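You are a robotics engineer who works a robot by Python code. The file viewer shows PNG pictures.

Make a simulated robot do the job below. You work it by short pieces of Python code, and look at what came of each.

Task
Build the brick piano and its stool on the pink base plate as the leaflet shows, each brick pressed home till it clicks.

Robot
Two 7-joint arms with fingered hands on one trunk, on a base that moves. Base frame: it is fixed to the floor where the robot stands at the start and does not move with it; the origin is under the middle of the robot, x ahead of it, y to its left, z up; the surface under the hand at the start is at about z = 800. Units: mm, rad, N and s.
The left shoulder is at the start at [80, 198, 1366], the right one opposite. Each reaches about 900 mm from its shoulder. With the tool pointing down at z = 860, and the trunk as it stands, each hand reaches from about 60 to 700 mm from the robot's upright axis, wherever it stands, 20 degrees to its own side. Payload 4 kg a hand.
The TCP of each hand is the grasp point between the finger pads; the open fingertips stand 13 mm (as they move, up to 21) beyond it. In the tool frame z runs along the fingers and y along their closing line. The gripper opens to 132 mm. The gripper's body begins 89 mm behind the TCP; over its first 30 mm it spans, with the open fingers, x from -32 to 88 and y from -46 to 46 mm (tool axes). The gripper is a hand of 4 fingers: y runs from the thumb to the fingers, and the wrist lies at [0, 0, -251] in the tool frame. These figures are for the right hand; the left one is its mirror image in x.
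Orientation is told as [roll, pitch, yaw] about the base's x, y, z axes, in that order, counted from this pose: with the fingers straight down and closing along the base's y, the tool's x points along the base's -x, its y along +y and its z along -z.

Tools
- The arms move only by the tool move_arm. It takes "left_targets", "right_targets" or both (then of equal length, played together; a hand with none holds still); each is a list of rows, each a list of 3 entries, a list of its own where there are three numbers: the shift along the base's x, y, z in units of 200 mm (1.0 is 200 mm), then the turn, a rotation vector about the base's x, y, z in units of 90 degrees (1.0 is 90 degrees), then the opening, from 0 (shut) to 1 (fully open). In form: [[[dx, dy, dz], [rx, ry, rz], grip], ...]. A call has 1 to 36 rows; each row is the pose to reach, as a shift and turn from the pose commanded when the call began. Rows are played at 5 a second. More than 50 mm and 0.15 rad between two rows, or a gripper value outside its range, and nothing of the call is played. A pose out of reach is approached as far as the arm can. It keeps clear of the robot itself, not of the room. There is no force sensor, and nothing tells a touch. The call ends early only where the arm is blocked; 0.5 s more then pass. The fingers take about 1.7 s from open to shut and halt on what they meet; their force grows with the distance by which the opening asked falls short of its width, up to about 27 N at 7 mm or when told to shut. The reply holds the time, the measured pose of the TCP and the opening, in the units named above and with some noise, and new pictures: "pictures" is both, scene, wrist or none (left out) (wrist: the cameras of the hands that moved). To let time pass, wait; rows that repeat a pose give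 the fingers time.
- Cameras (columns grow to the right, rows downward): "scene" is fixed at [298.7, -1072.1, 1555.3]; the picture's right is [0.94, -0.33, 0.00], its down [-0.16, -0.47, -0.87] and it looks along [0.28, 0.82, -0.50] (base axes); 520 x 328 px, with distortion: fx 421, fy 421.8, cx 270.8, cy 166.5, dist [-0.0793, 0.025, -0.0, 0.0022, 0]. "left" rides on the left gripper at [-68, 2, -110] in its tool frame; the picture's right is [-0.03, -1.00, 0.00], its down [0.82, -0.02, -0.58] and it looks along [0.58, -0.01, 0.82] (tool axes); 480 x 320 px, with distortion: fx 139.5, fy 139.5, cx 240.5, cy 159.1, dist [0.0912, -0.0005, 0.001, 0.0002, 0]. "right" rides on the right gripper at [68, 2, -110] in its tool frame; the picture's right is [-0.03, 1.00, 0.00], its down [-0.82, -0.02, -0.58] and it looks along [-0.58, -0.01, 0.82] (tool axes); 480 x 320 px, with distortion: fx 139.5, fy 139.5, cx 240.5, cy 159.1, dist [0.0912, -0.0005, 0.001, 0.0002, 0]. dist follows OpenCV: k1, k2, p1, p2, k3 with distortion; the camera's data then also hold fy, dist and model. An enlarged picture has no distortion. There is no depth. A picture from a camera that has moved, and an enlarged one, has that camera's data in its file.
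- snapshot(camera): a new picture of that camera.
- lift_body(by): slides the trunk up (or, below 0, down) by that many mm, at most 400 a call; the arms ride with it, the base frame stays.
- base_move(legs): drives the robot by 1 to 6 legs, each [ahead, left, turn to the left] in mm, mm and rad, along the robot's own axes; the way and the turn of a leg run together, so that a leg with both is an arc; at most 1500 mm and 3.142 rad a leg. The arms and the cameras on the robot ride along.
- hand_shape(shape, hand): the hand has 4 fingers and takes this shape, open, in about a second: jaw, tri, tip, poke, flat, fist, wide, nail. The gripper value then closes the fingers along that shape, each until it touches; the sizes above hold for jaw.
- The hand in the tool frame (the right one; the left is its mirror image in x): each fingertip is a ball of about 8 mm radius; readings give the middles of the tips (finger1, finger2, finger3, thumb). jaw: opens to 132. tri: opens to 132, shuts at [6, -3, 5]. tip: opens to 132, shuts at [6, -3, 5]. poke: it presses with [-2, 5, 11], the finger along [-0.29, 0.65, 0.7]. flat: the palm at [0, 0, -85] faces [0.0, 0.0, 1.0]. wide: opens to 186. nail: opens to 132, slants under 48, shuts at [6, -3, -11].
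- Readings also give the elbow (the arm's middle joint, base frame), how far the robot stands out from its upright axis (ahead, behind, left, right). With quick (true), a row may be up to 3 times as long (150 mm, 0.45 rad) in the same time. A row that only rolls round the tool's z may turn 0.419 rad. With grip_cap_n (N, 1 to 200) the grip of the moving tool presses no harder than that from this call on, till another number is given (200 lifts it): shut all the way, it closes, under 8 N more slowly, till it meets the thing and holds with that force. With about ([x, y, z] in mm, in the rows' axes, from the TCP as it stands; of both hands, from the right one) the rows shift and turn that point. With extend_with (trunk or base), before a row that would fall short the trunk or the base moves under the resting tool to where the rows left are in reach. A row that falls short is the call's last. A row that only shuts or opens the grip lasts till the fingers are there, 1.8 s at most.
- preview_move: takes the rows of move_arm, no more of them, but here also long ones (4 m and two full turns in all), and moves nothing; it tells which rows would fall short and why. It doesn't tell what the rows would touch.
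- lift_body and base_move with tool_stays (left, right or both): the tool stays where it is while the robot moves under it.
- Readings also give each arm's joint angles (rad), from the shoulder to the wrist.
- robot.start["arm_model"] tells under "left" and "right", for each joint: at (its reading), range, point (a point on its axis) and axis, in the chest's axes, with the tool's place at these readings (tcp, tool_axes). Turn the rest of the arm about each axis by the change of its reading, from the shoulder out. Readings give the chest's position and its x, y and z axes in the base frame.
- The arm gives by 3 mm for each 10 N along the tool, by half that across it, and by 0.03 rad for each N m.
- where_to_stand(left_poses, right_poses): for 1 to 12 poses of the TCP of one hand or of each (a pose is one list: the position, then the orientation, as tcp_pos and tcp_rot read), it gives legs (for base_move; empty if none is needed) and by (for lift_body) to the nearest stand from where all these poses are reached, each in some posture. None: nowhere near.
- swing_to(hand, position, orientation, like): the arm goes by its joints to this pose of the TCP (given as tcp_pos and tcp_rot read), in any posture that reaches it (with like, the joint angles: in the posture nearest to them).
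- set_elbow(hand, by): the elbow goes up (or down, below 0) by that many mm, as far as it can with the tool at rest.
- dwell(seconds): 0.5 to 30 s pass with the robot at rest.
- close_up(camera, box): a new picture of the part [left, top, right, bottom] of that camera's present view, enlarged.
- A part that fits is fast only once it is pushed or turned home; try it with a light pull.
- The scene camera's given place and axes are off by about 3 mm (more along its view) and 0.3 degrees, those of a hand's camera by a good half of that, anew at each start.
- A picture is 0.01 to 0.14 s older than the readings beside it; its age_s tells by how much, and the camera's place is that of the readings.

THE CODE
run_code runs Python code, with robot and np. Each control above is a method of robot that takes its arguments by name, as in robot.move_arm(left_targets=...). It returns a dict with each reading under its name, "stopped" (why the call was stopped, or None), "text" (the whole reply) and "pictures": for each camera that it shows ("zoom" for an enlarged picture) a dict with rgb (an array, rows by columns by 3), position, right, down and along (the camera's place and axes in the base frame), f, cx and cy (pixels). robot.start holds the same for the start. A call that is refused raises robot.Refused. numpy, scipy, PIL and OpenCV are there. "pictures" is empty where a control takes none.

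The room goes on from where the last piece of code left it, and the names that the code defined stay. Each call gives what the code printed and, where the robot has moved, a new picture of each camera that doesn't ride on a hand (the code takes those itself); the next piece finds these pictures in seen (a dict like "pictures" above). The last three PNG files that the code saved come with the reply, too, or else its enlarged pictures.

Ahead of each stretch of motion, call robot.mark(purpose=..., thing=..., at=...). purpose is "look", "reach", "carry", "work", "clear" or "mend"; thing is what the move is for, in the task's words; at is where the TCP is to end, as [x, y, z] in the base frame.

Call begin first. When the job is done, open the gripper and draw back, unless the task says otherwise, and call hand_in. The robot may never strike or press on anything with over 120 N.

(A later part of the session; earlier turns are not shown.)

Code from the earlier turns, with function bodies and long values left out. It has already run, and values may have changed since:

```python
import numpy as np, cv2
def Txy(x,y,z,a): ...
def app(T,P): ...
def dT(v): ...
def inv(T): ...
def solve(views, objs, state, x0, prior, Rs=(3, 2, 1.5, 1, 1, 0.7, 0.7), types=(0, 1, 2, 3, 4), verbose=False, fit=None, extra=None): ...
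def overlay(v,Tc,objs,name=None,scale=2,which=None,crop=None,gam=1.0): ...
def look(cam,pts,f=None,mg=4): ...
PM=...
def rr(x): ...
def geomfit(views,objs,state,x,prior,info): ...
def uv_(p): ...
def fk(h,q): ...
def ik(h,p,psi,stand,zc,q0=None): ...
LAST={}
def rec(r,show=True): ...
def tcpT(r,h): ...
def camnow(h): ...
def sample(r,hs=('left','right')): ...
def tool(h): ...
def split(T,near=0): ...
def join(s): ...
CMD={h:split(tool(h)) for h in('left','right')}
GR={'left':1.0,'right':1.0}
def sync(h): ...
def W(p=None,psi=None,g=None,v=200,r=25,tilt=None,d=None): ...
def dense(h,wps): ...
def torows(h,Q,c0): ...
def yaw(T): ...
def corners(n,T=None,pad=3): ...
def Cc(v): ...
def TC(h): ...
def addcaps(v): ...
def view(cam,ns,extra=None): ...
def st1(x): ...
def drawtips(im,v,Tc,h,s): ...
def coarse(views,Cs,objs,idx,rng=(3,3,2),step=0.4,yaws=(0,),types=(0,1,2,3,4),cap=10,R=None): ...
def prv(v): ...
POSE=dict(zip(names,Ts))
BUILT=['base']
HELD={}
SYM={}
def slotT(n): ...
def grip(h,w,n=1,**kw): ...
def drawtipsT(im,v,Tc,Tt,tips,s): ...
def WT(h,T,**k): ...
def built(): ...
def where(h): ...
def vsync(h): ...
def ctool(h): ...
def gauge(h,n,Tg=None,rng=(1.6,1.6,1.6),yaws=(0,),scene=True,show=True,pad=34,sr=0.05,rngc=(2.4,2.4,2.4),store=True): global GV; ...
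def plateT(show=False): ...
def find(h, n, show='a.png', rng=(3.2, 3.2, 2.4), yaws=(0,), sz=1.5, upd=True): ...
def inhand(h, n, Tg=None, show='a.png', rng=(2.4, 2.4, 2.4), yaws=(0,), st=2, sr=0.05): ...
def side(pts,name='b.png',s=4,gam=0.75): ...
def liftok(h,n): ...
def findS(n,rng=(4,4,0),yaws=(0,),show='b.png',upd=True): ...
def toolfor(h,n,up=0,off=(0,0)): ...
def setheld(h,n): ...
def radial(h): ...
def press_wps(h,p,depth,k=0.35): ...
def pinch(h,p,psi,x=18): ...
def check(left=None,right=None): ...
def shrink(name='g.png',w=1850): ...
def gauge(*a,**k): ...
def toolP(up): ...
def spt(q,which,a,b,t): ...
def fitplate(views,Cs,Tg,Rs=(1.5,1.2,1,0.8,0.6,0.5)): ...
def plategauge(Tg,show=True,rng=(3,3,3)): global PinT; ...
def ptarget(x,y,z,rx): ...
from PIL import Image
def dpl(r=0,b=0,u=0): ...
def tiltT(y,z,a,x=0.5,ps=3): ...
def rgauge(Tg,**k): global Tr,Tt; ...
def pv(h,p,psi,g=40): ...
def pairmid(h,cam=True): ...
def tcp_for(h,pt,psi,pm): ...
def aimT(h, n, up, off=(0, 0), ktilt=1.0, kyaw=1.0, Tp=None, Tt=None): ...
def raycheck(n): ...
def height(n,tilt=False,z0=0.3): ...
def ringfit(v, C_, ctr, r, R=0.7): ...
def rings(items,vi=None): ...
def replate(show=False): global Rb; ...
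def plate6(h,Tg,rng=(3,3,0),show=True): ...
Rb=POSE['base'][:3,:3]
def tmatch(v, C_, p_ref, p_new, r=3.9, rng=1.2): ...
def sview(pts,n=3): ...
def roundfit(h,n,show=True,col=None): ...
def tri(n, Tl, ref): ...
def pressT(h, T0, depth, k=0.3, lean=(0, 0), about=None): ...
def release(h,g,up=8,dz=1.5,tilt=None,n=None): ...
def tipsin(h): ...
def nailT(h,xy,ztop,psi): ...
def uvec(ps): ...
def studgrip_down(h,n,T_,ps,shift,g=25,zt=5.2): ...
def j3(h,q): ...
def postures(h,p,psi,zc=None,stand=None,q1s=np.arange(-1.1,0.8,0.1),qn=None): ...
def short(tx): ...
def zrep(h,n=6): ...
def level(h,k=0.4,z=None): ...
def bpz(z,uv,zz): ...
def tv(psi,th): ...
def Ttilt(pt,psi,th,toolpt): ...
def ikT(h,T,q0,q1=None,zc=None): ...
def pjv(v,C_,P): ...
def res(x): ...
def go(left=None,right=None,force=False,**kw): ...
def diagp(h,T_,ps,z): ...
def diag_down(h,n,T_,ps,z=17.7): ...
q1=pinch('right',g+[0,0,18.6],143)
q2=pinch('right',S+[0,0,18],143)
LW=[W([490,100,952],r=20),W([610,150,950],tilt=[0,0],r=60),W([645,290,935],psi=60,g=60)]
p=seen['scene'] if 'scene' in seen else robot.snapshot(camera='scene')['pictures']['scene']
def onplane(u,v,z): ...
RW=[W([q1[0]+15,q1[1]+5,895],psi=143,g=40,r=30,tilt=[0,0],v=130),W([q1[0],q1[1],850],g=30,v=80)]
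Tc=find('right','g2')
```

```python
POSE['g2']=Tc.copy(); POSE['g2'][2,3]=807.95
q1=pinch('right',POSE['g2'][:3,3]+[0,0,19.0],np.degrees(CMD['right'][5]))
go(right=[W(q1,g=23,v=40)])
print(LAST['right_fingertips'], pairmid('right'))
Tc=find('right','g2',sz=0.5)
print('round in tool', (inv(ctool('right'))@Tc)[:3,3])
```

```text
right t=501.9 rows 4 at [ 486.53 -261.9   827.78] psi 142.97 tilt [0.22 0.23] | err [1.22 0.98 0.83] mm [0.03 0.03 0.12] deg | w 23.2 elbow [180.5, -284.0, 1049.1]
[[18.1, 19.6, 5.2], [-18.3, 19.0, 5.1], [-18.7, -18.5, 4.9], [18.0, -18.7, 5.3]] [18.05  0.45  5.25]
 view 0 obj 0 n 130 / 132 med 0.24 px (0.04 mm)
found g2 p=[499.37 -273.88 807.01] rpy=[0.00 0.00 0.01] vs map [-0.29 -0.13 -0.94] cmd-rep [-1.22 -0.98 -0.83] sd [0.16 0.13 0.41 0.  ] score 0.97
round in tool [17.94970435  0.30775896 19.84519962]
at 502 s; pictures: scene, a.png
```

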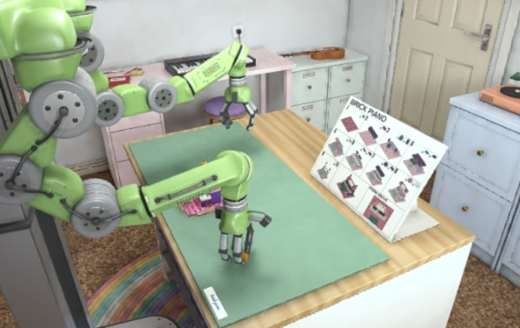

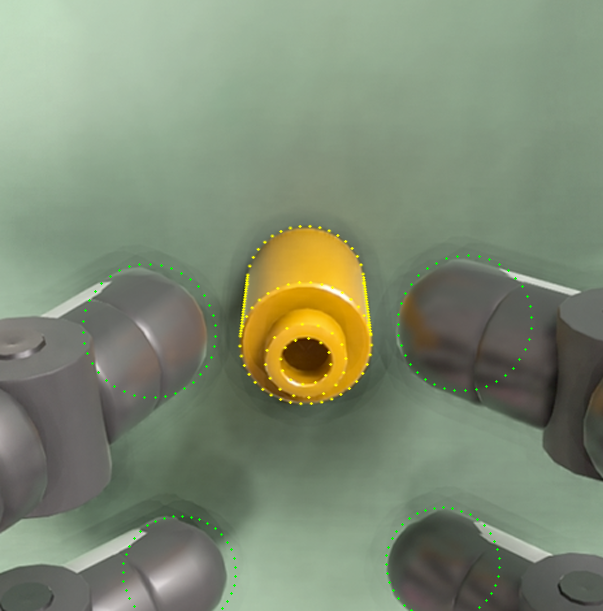

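```python
grip('right',0,grip_cap_n=8)
T=inhand('right','g2',Tg=Tc)
print(pairmid('right'), HELD['right'][1][:3,3])
```

```text
right t=503.0 width 7.7 tips [[17.5, 15.2, 5.7], [-18.3, 6.3, 6.3], [-18.4, -8.4, 6.3], [18.4, -15.4, 5.2]] off [1.22 0.92 0.84]
 view 0 obj 0 n 103 / 105 med 0.20 px (0.03 mm)
held g2 in tool p=[-17.76 -0.44 -19.80] rpy=[0.85 -0.30 -142.90] sd [0.27 0.21 0.81] [0.5  0.55 0.01] score 0.94
[17.95 -0.1   5.45] [17.75959189 -0.43875309 19.79839626]
at 503 s; pictures: scene, a.png
```

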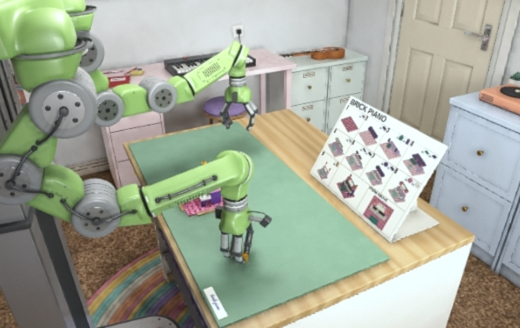

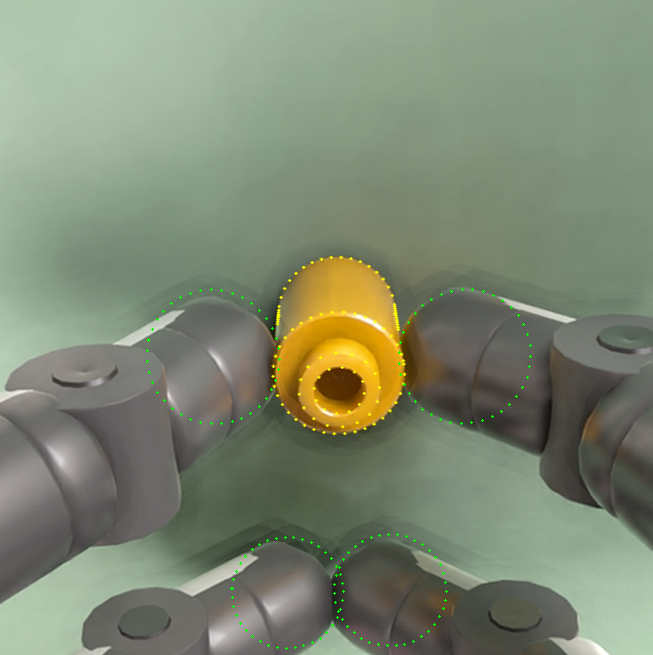

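```python
SYM['g2']=82
level('right',k=0.5)
Tt=toolfor('right','g2',up=9.0); s=split(Tt,np.radians(143)); print(np.round(s[:3],1),np.degrees(s[3:]))
assert abs(np.degrees(s[5])-143)<3
robot.mark(purpose='carry', thing='gold 1x1 round brick', at=[float(v) for v in toolfor('right','g2')[:3,3]])
c=CMD['right'][:3].copy()
go(right=[W([c[0],c[1]+2,868],v=150,r=25),W([c[0]-3,c[1]+110,928],r=50),W([s[0],s[1]-6,926],r=12),WT('right',Tt,v=60,near=np.radians(143))])
inhand('right','g2')
gauge('right','g2')
```

```text
[479.7  10.6 907.1] [ -0.42746045   0.14968034 142.94372994]
right t=506.4 rows 11 at [481.26  12.3  907.41] psi 142.94 tilt [-0.47  0.06] | err [1.53 1.72 0.27] mm [-0.04 -0.09 -0.  ] deg | w 8.0 elbow [265.5, -195.6, 1074.0]
 view 0 obj 0 n 74 / 74 med 0.44 px (0.07 mm)
held g2 in tool p=[-17.81 -0.96 -20.00] rpy=[0.08 -0.24 -142.90] sd [0.33 0.28 1.03] [0.62 0.62 0.01] score 0.93
GAUGE g2 off slot (right,back,up): p=[0.51 3.28 9.74] rpy=[-0.15 -0.19 -0.00] sd [0.22 0.23 0.52] [0.57 0.57 0.01] score 0.95
    [('right', 73, 74, 0.06), ('scene', 46, 75, 0.3)] scene shift [-0.08 -0.1  -0.  ]
    vision - cmd [ 3.05 -0.52  1.07] [-0.06  0.08  0.05]
    in tool p=[-17.69 -1.00 -20.11] rpy=[0.28 -0.11 -142.95]
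at 506 s; pictures: scene, a.png, g.png
```

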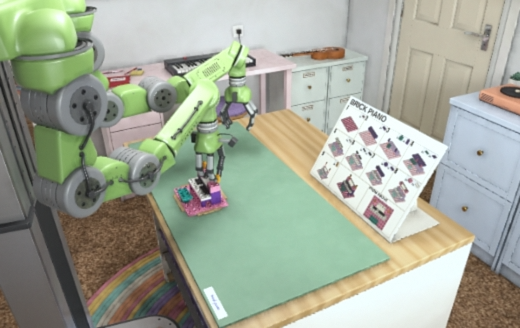

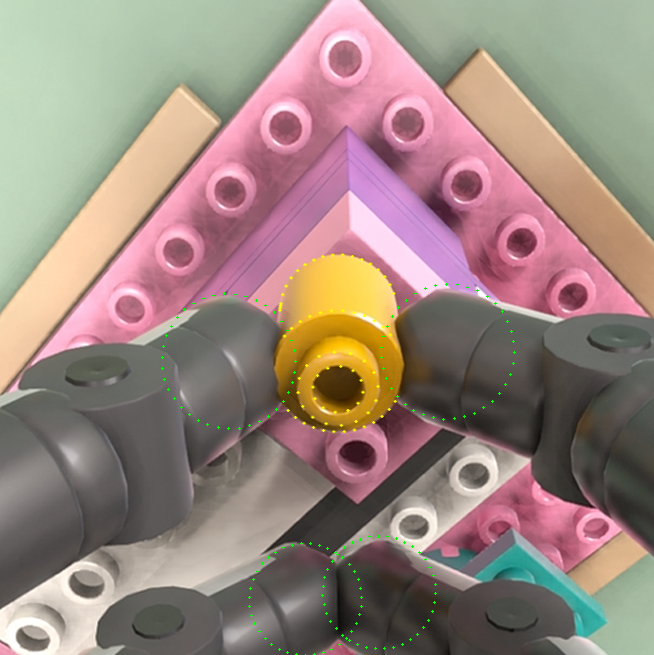

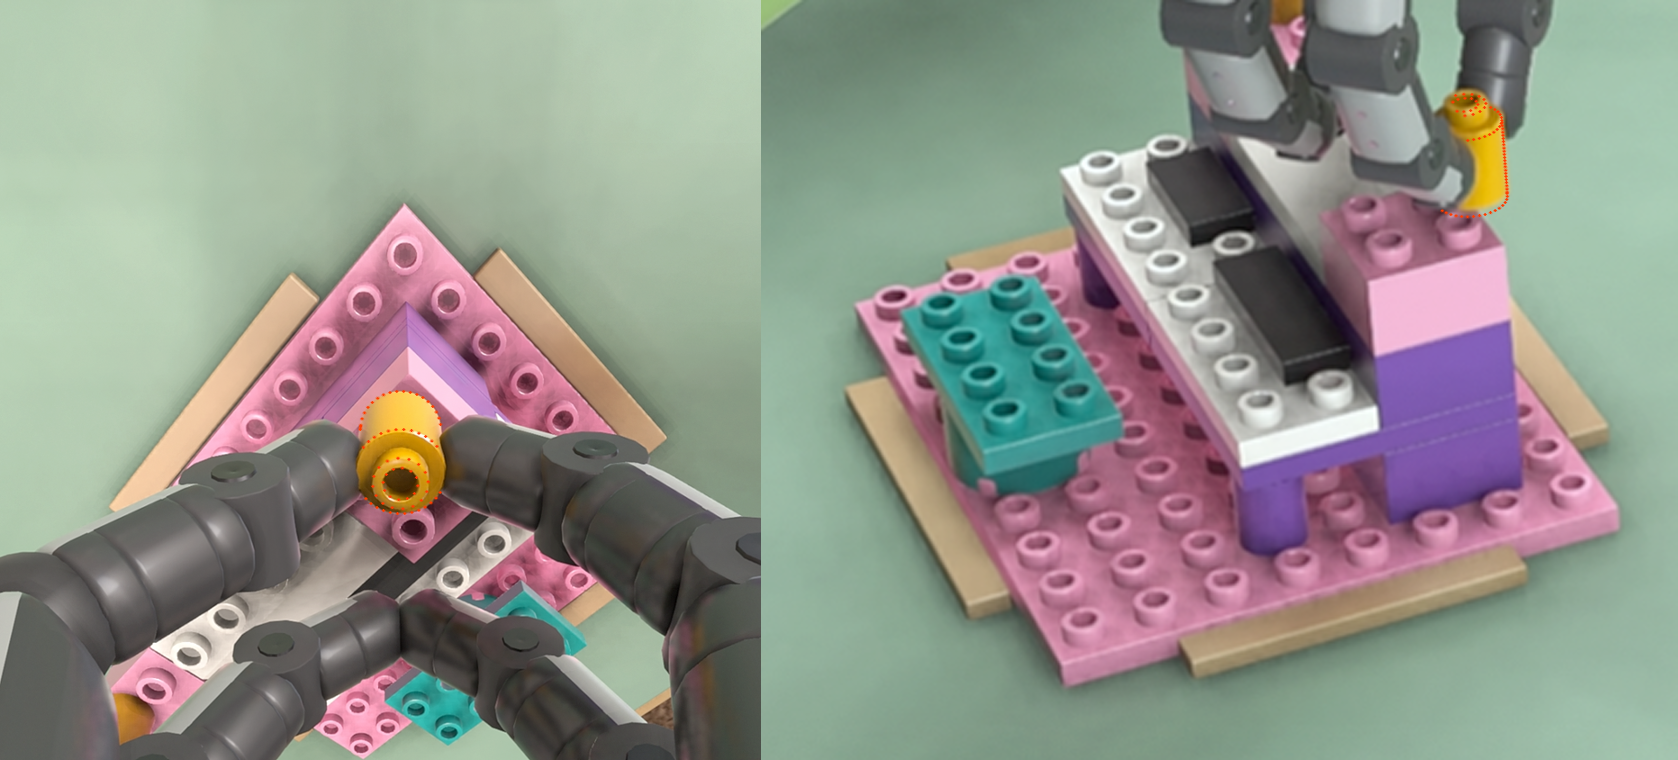

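```python
go(right=[WT('right',aimT('right','g2',5.4,ktilt=0.3),v=18)])
gauge('right','g2')
for ref in ([40,24,74.7],[56,24,74.7]): tri('g2',GV[2],ref)
```

```text
right t=507.1 rows 2 at [477.47  13.17 903.9 ] psi 142.94 tilt [-0.49  0.06] | err [-1.99  3.09  0.02] mm [-0.06 -0.13 -0.05] deg | w 8.0 elbow [263.1, -197.1, 1071.0]
GAUGE g2 off slot (right,back,up): p=[-0.29 -0.71 4.69] rpy=[0.19 -0.19 -0.06] sd [0.21 0.24 0.58] [0.59 0.56 0.01] score 0.90
    [('right', 78, 79, 0.09), ('scene', 38, 75, 0.17)] scene shift [-0.08 -0.12 -0.  ]
    vision - cmd [-0.75  0.07 -0.36] [-0.08  0.04 -0.  ]
    in tool p=[-17.62 -1.13 -20.47] rpy=[0.35 -0.45 -143.00]
TRI dz 2.47 resid 0.01 ncc 0.65
   foot [0.57 0.1  7.17]
TRI dz 1.68 resid 1.04 ncc 0.76
   foot [ 0.29 -0.16  6.38]
at 507 s; pictures: scene, g.png
```

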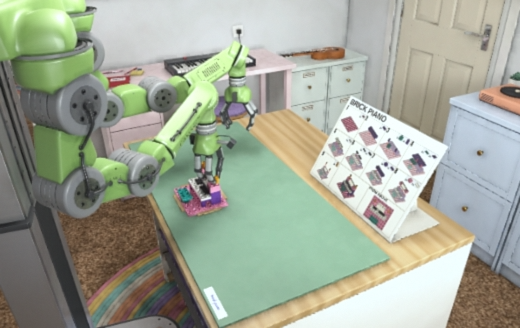

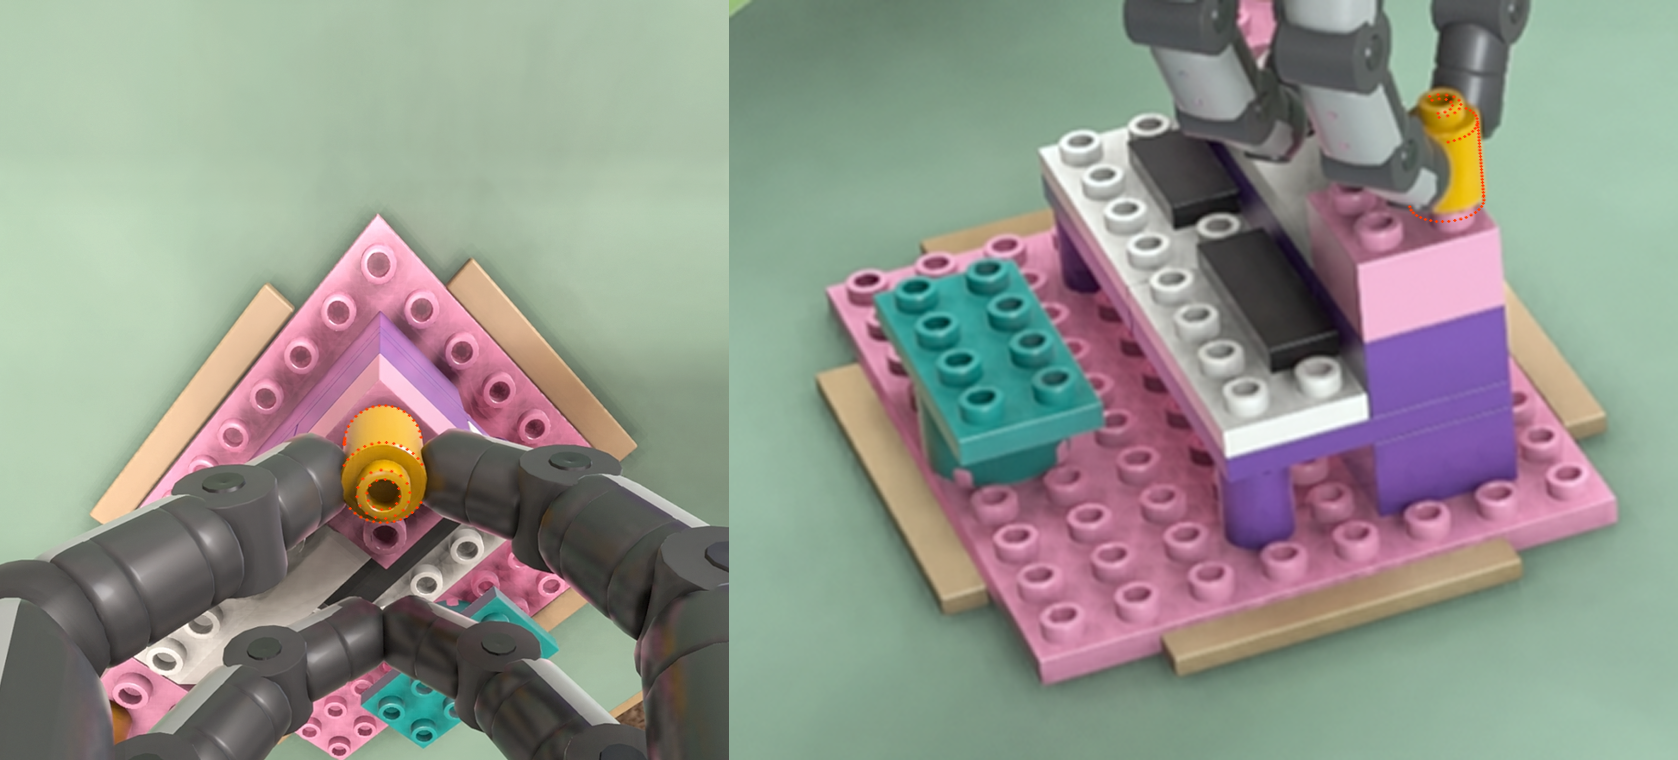

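```python
vs,Cs,Tl=GV
v=sview(corners('g2',slotT('g2'),pad=22),3); C_=Cc(v)
Bi=inv(POSE['base']); pp=app(Bi@Tl,np.array([0,0,12.])); rh=app(Bi,Cs[0][:3,3])-pp; rh/=rh[2]; print(rh)
ims=[]
for dz in (0,1.0,2.0):
    T=Txy(*(Rb@rh*dz),0)@Tl
    ims.append(overlay(v,C_,[(PM['ka'],slotT('ka')),(PM['g2'],T)],None,3))
    print(dz,np.round(Rb.T@(T[:3,3]-slotT('g2')[:3,3]),2))
print(ims[0].shape)
Image.fromarray(np.hstack(ims)).save('a.png')
Image.fromarray(v['rgb']).resize((v['rgb'].shape[1]*3,v['rgb'].shape[0]*3),Image.LANCZOS).save('b.png')
```

```text
[0.31087221 0.29607917 1.        ]
0 [-0.29 -0.71  4.69]
1.0 [ 0.02 -0.42  5.69]
2.0 [ 0.33 -0.12  6.69]
(504, 582, 3)
at 507 s; pictures: a.png, b.png
```

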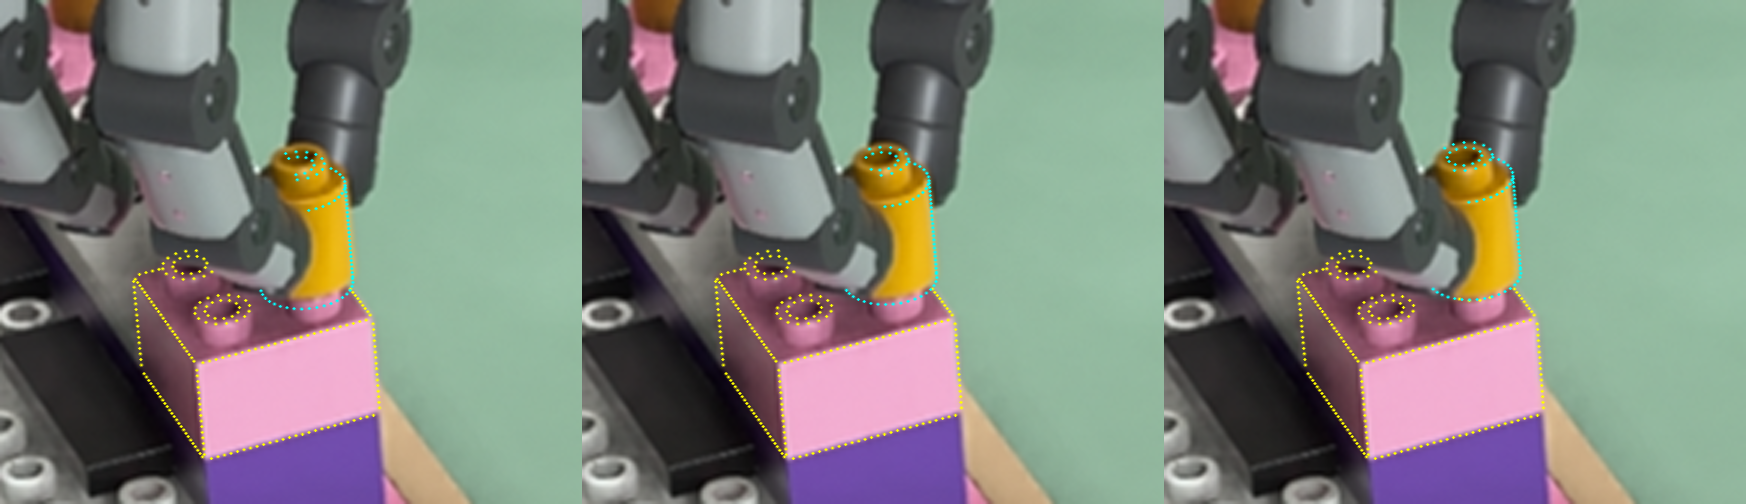

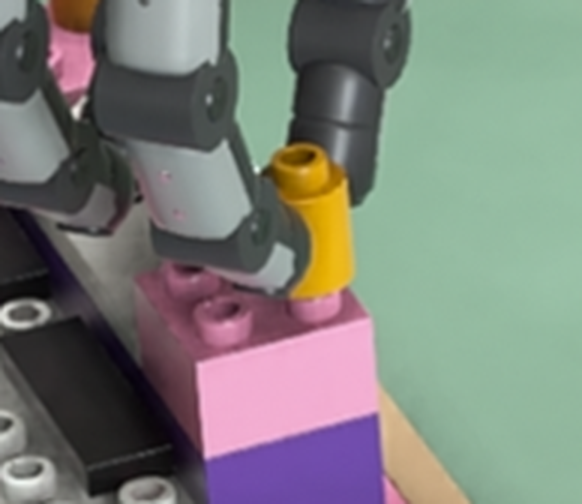

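```python
go(right=[W(d=dpl(-0.2,0.25,-4.3),v=10)])
gauge('right','g2')
def sidecheck(n,dzs=(0,1.0,2.0),under='ka'):
    vs,Cs,Tl=GV
    v=sview(corners(n,slotT(n),pad=22),3); C_=Cc(v)
    Bi=inv(POSE['base']); pp=app(Bi@Tl,np.array([0,0,12.])); rh=app(Bi,Cs[0][:3,3])-pp; rh/=rh[2]
    ims=[]
    for dz in dzs:
        T=Txy(*(Rb@rh*dz),0)@Tl
        ims.append(overlay(v,C_,[(PM[under],slotT(under)),(PM[n],T)],None,3))
        print(dz,np.round(Rb.T@(T[:3,3]-slotT(n)[:3,3]),2))
    Image.fromarray(np.hstack(ims)).save('a.png')
sidecheck('g2')
for ref in ([40,24,74.7],[56,24,74.7]): tri('g2',GV[2],ref)
```

```text
right t=508.2 rows 3 at [477.9   12.36 899.73] psi 142.95 tilt [-0.48 -0.01] | err [-1.03  1.99  0.51] mm [ 0.03 -0.25 -0.04] deg | w 8.0 elbow [263.6, -196.3, 1070.5]
GAUGE g2 off slot (right,back,up): p=[-0.38 -0.29 1.94] rpy=[0.61 -0.89 -0.10] sd [0.2  0.23 0.49] [0.59 0.57 0.01] score 0.95
    [('right', 74, 74, 0.07), ('scene', 52, 71, 0.22)] scene shift [-0.08 -0.12 -0.  ]
    vision - cmd [-0.03  0.26  0.76] [-0.01 -0.06 -0.01]
    in tool p=[-17.98 -0.97 -19.70] rpy=[-0.27 -0.90 -143.03]
0 [-0.38 -0.29  1.94]
1.0 [-0.07  0.01  2.94]
2.0 [0.24 0.3  3.94]
TRI dz 1.13 resid 0.29 ncc 0.24
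   foot [0.01 0.08 3.07]
TRI dz 0.87 resid 0.70 ncc 0.75
   foot [-0.08 -0.01  2.81]
at 508 s; pictures: scene, g.png, a.png
```

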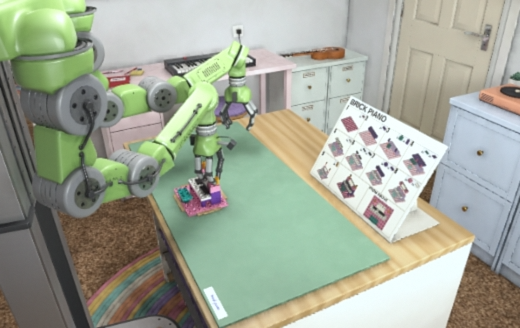

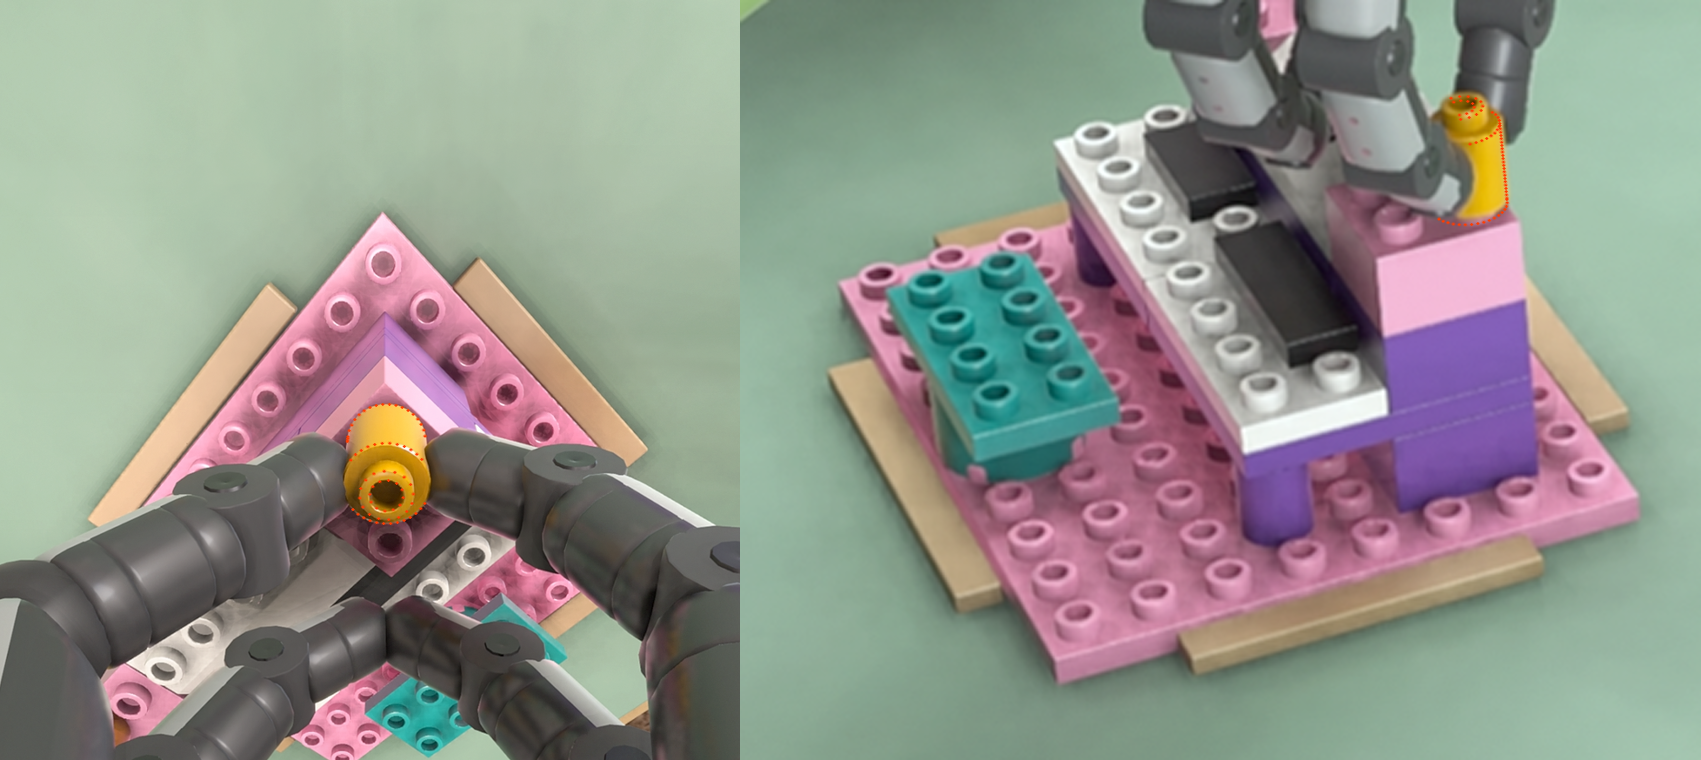

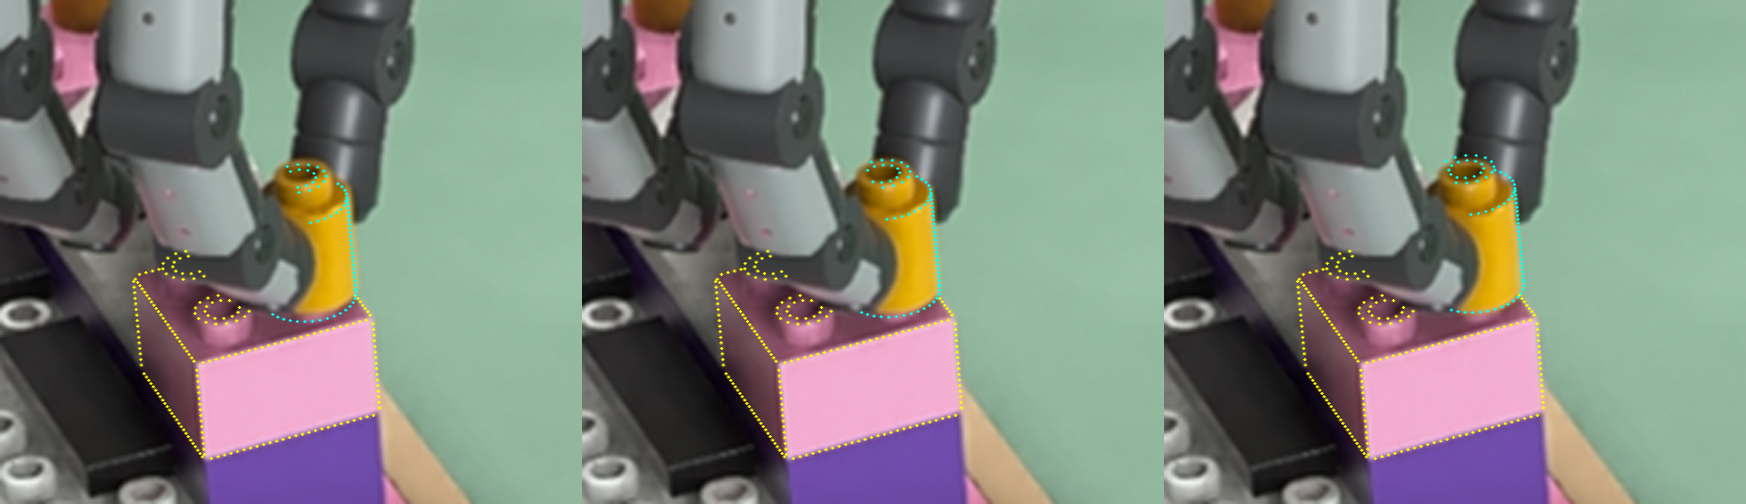

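```python
T0=ctool('right')
robot.mark(purpose='work', thing='gold 1x1 round brick', at=[float(v) for v in (T0[:3,3]-np.array([0,0,2.8]))])
go(right=[WT('right',pressT('right',T0,12.0,k=0.25),v=18)])
print(LAST['right_fingertips'])
gauge('right','g2',Tg=slotT('g2')@Txy(0,0,0.4,0),rng=(1.2,1.2,1.6),store=False)
raycheck('g2'); height('g2')
sidecheck('g2',dzs=(-0.7,0,0.7))
for ref in ([-8,40,74.7],[40,-8,36+4.3+2.4]): 
    try: tri('g2',GV[2],ref)
    except Exception as e: print(e)
```

```text
right t=509.3 rows 4 at [477.7   11.13 893.05] psi 143.00 tilt [-0.32 -0.55] | err [0.92 2.61 5.07] mm [ 0.2  -0.73  0.02] deg | w 8.9 elbow [258.5, -194.2, 1061.5]
[[18.2, 12.0, 4.4], [-17.7, 3.9, 4.6], [-19.0, -6.6, 5.0], [17.4, -14.4, 4.7]]
GAUGE g2 off slot (right,back,up): p=[-0.11 -0.12 -0.13] rpy=[-0.33 0.56 -0.00] sd [0.37 0.42 0.42] [1.08 0.98 0.01] score 0.96
    [('right', 66, 67, 0.04), ('scene', 56, 64, 0.2)] scene shift [-0.07 -0.06 -0.  ]
    vision - cmd [1.53 1.76 5.19] [ 0.07 -0.63  0.08]
    in tool p=[-18.44 -1.36 -15.11] rpy=[0.96 0.86 -143.00]
    if centred: up 0.24, cross 0.02
HEIGHT g2 right+scene -0.25±0.18 | right -0.27±0.19 | scene 0.56±0.46
-0.7 [-0.33 -0.32 -0.83]
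0 [-0.11 -0.12 -0.13]
0.7 [0.12 0.08 0.57]
TRI dz 0.26 resid 4.74 ncc 0.28
   foot [-0.01 -0.04  0.13]
TRI dz 0.25 resid 0.50 ncc 0.91
   foot [-0.02 -0.04  0.12]
at 509 s; pictures: scene, g.png, a.png
```

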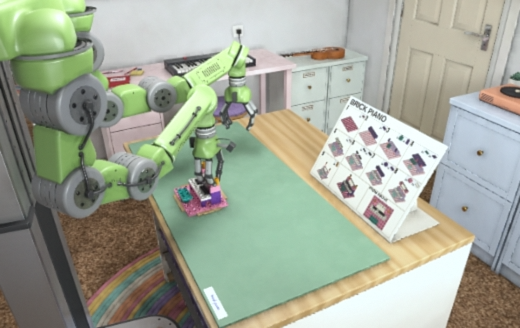

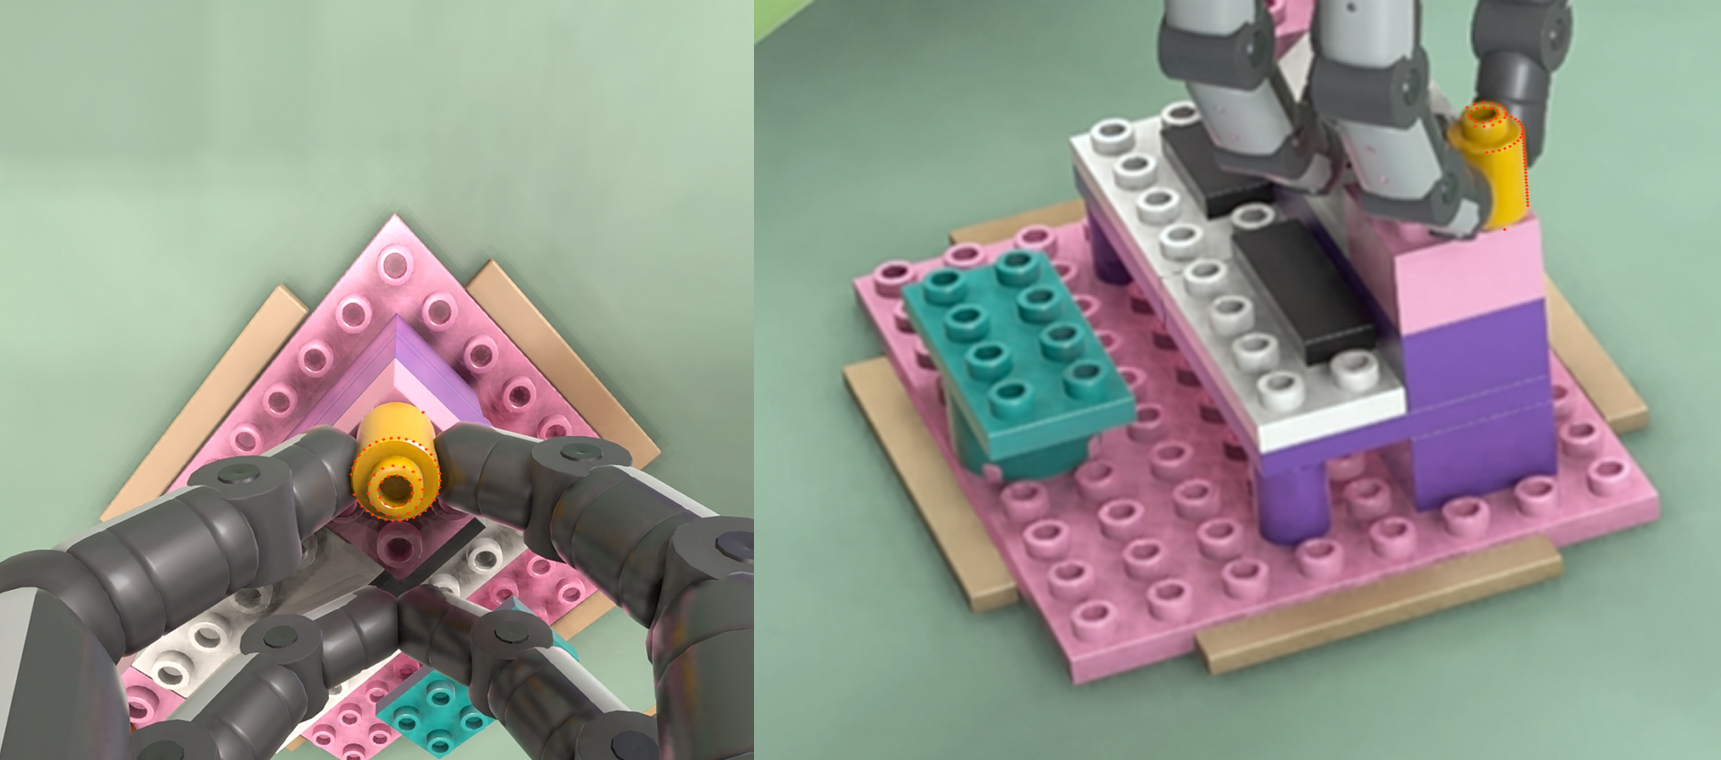

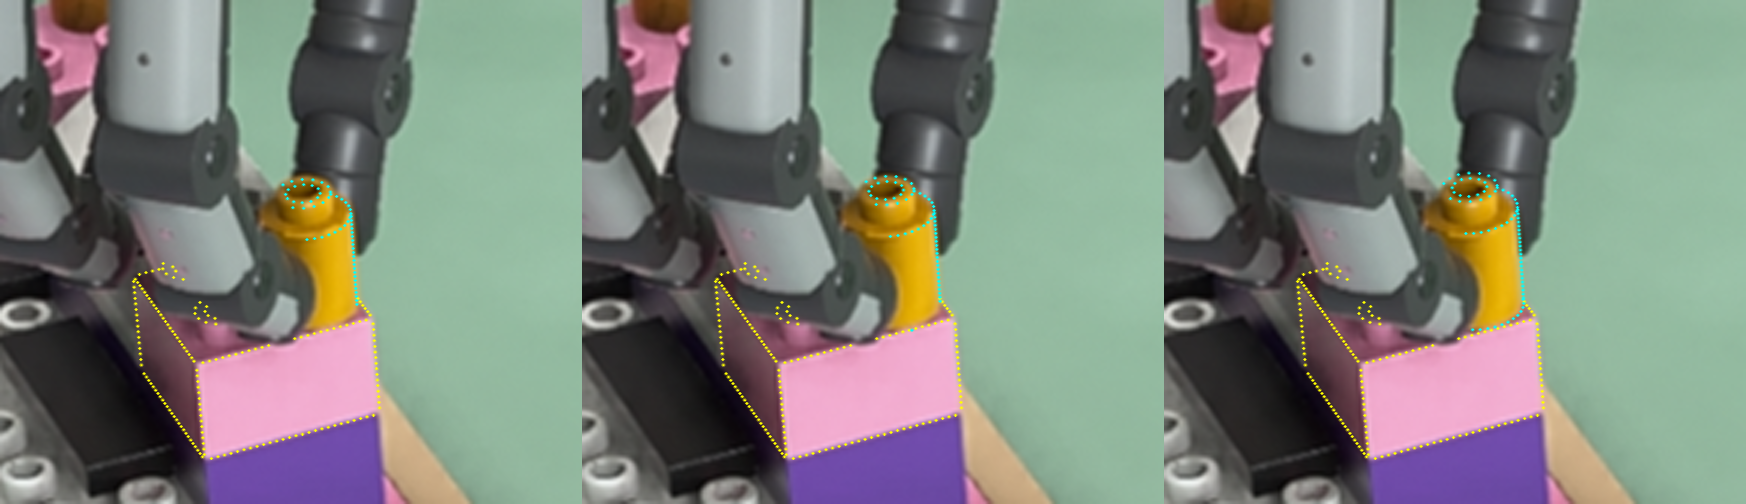

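```python
T1=ctool('right')
go(right=[WT('right',pressT('right',T1,2.6,k=0.15),v=6)],grip_cap_n=14)
print(LAST['right_fingertips'])
gauge('right','g2',Tg=slotT('g2')@Txy(0,0,0.2,0),rng=(1.2,1.2,1.6),store=False)
raycheck('g2'); height('g2')
tri('g2',GV[2],[40,-8,36+4.3+2.4])
```

```text
right t=510.3 rows 3 at [477.13  12.56 892.7 ] psi 143.04 tilt [-0.23 -0.79] | err [0.62 4.32 7.32] mm [ 0.29 -0.97  0.06] deg | w 9.4 elbow [259.1, -198.2, 1064.4]
[[18.2, 12.0, 4.4], [-18.2, 3.2, 4.5], [-17.9, -7.2, 3.6], [18.2, -13.3, 4.8]]
GAUGE g2 off slot (right,back,up): p=[-0.12 -0.13 -0.19] rpy=[-0.36 0.72 -0.00] sd [0.37 0.36 0.41] [0.97 0.98 0.01] score 0.95
    [('right', 73, 73, 0.04), ('scene', 57, 68, 0.18)] scene shift [-0.06  0.   -0.01]
    vision - cmd [1.86 2.12 6.84] [ 0.16 -0.8   0.12]
    in tool p=[-18.42 -1.20 -14.27] rpy=[1.02 1.08 -143.04]
    if centred: up 0.20, cross 0.02
HEIGHT g2 right+scene -0.36±0.18 | right -0.37±0.19 | scene -0.04±0.45
TRI dz 0.37 resid 0.58 ncc 0.91
   foot [ 0.01 -0.01  0.17]
at 510 s; pictures: scene, g.png
```

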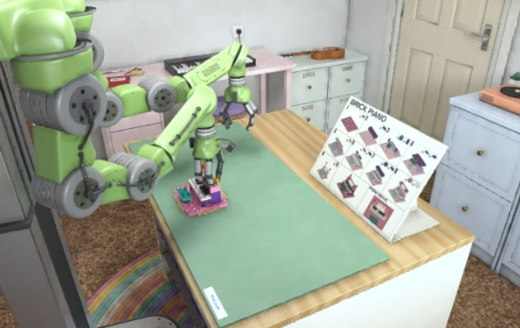

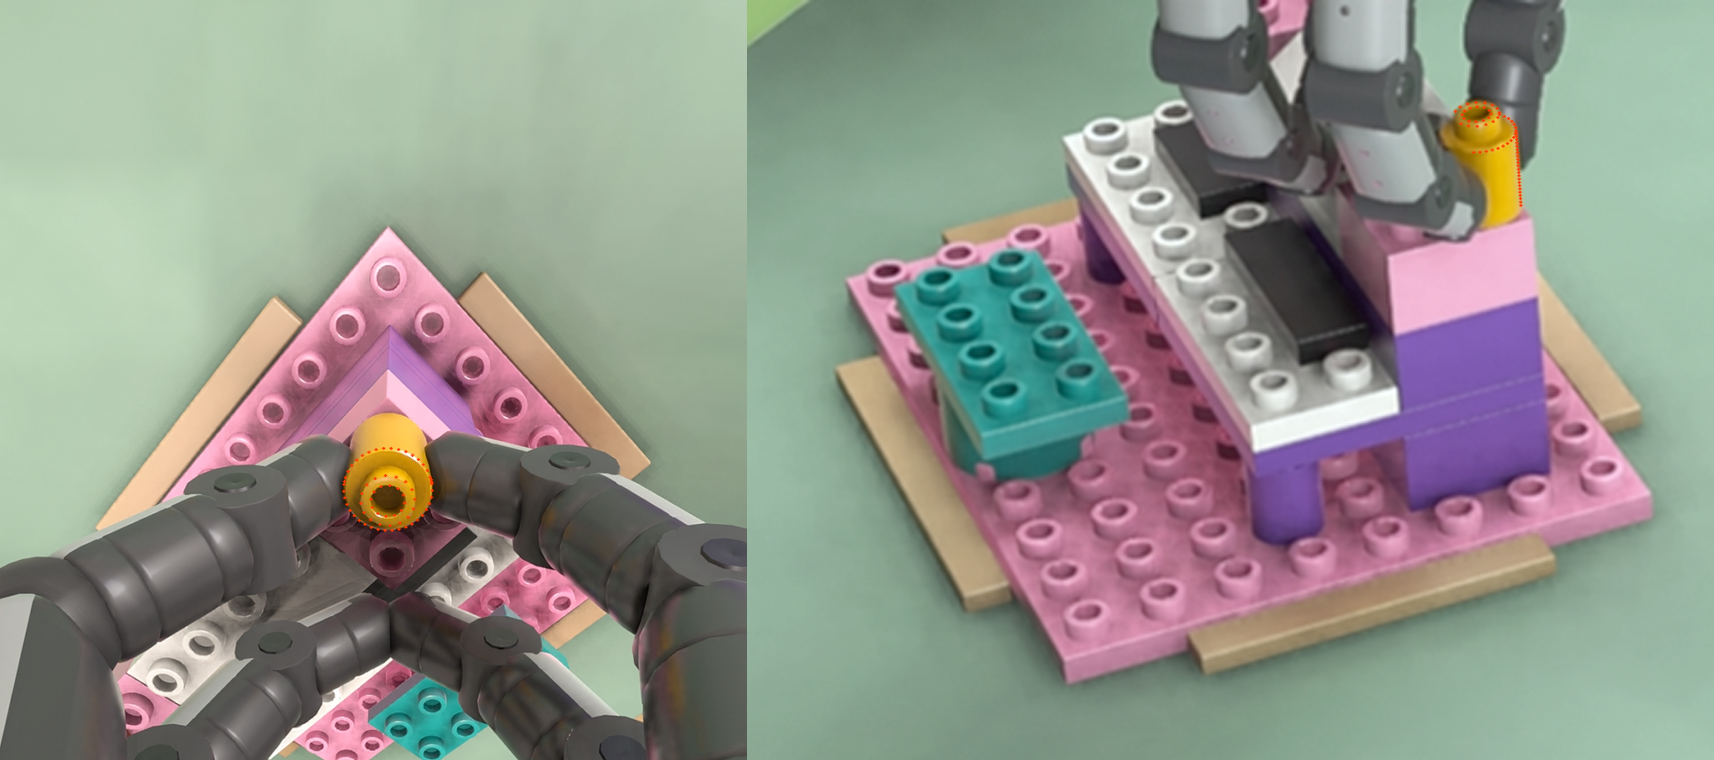

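```python
robot.mark(purpose='clear', thing='gold 1x1 round brick', at=[479.,11.,940.])
release('right',34,up=46,dz=0.8)
HELD['right']=None
replate()
gauge('right','g2',Tg=slotT('g2')@Txy(0,0,0.2,0),rng=(1.2,1.2,1.6),store=False)
raycheck('g2'); height('g2')
for ref in ([40,24,74.7],[56,24,74.7]): tri('g2',GV[2],ref)
```

```text
vision - cmd [1.86 2.12 6.84] [ 0.16 -0.8   0.12]
right t=510.9 rows 2 at [477.09  12.29 893.64] psi 143.10 tilt [-0.45 -0.9 ] | err [-1.27  1.92  0.62] mm [-0.09 -0.28  0.13] deg | w 9.1 elbow [262.1, -196.2, 1062.4]
[[18.4, 24.6, 5.5], [-17.9, 25.5, 4.0], [-18.2, -24.8, 5.3], [18.1, -24.3, 5.0]]
right t=514.2 rows 6 at [476.32  12.45 938.97] psi 143.06 tilt [-0.33 -0.74] | err [-2.04  2.09 -0.05] mm [ 0.03 -0.12  0.08] deg | w 34.5 elbow [261.1, -195.8, 1091.5]
plate moved [0.01 0.09] deg 0.04 score 0.89 vs home p=[0.56 0.13 0.00] rpy=[0.00 0.00 -0.08]
GAUGE g2 off slot (right,back,up): p=[-0.05 -0.02 0.06] rpy=[-0.20 0.53 -0.00] sd [0.19 0.19 0.42] [0.6  0.59 0.01] score 0.96
    [('right', 126, 131, 0.05), ('scene', 102, 126, 0.51)] scene shift [-0.01  0.   -0.  ]
    vision - cmd [-0.55 -0.38  0.12] [-0.05  0.12  0.15]
    in tool p=[-18.22 -2.02 -60.92] rpy=[0.91 0.78 -143.04]
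    if centred: up 0.20, cross 0.02
HEIGHT g2 right+scene -0.29±0.30 | right -0.42±0.38 | scene 0.50±0.39
TRI dz -0.16 resid 0.21 ncc 0.96
   foot [-0.09 -0.05 -0.11]
TRI dz -0.01 resid 0.51 ncc 0.89
   foot [-0.05 -0.02  0.05]
at 514 s; pictures: scene, g.png
```

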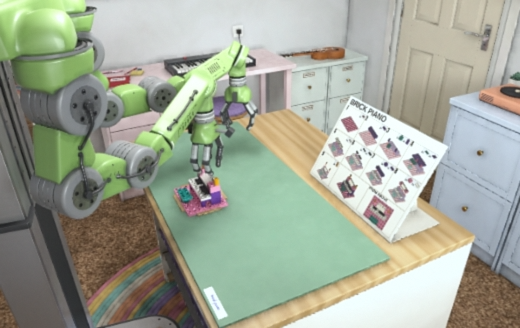

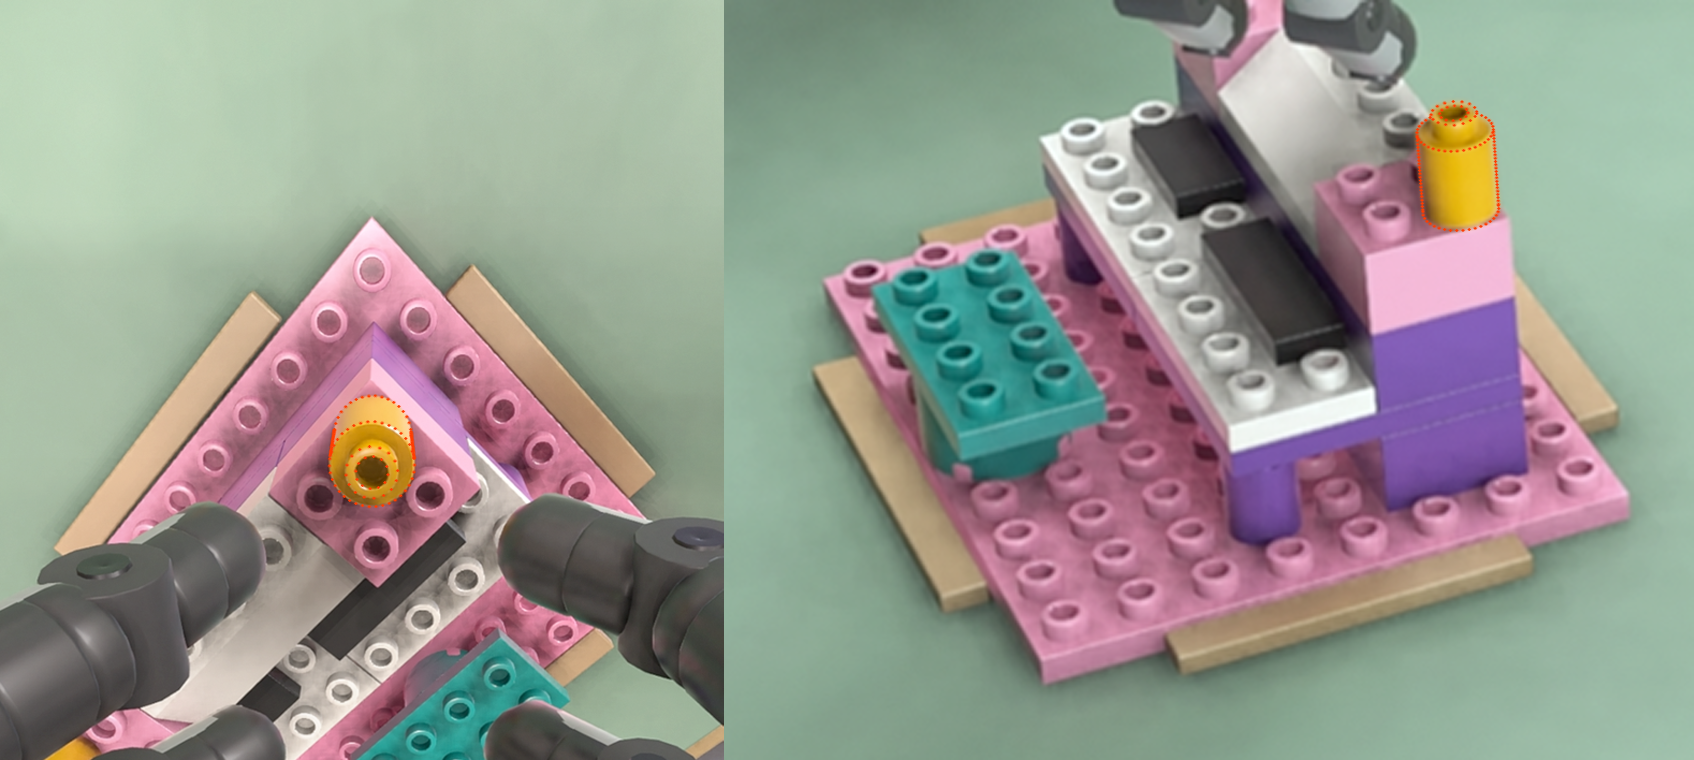

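```python
BUILT.append('g2'); POSE['g2']=slotT('g2')
def allheights(cams,rep=1):
    ob=built(); nb=len(ob); pts=np.vstack([corners('base',pad=4),corners('g1',slotT('g1'),pad=4),corners('g2',slotT('g2'),pad=4)])
    vs=[];C0=[]
    for c_ in cams:
        v=sview(pts,3) if c_=='scene' else addcaps(look(c_,pts)); C_=Cc(v)
        s1,d1,_=coarse([v],[C_],ob,list(range(nb)),rng=(1.6,1.6,0) if c_=='scene' else (2.4,2.4,2.4)); C_=Txy(*(-d1),0)@C_
        if c_!='scene': v['caps']=[(c-d1,r) for c,r in v['caps']]
        vs.append(v);C0.append(C_)
    Tc_=Txy(*POSE['base'][:3,3],0); nv=len(vs)
    def f(x): return [Tc_@dT(x[6*i:6*i+6])@inv(Tc_)@C0[i] for i in range(nv)],[ob[0][1]]+[Txy(0,0,x[6*nv+k-1],0)@ob[k][1] for k in range(1,nb)]
    pri=sum([[1,1,1,.005,.005,.005] if v['cam']!='scene' else [.7,.7,.05,1e-4,1e-4,.004] for v in vs],[])+[1.5]*(nb-1)
    x,sd,info=solve(vs,[o[0] for o in ob],f,np.zeros(6*nv+nb-1),pri,Rs=(1.0,0.8,0.6,0.5,0.4))
    print(' '.join('%s %.2f±%.2f;'%(BUILT[k],x[6*nv+k-1],sd[6*nv+k-1]) for k in range(1,nb)))
    Cs,Ts=f(x)
    for v,C_,nm in zip(vs,Cs,('a.png','b.png')):
        Image.fromarray(overlay(v,C_,ob,None,min(4,1000/v['rgb'].shape[0]),gam=0.8)).save(nm)
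    return vs,Cs
vs,Cs=allheights(['right','scene'])
```

```text
A 0.00±1.50; C 0.57±0.36; rnd 0.73±0.40; legL 0.58±0.79; legR 0.50±0.62; P2 0.57±0.23; P1 0.28±0.46; seat 0.15±0.13; W1 0.16±0.16; W2 0.07±0.16; t3 -0.08±0.26; t2 0.06±0.32; B 0.03±0.50; pb 0.54±0.74; pa 0.46±0.29; slope 0.34±0.21; ka 0.28±0.19; kb 0.13±0.32; g1 -0.01±0.52; g2 0.08±0.34;
at 514 s; pictures: a.png, b.png
```

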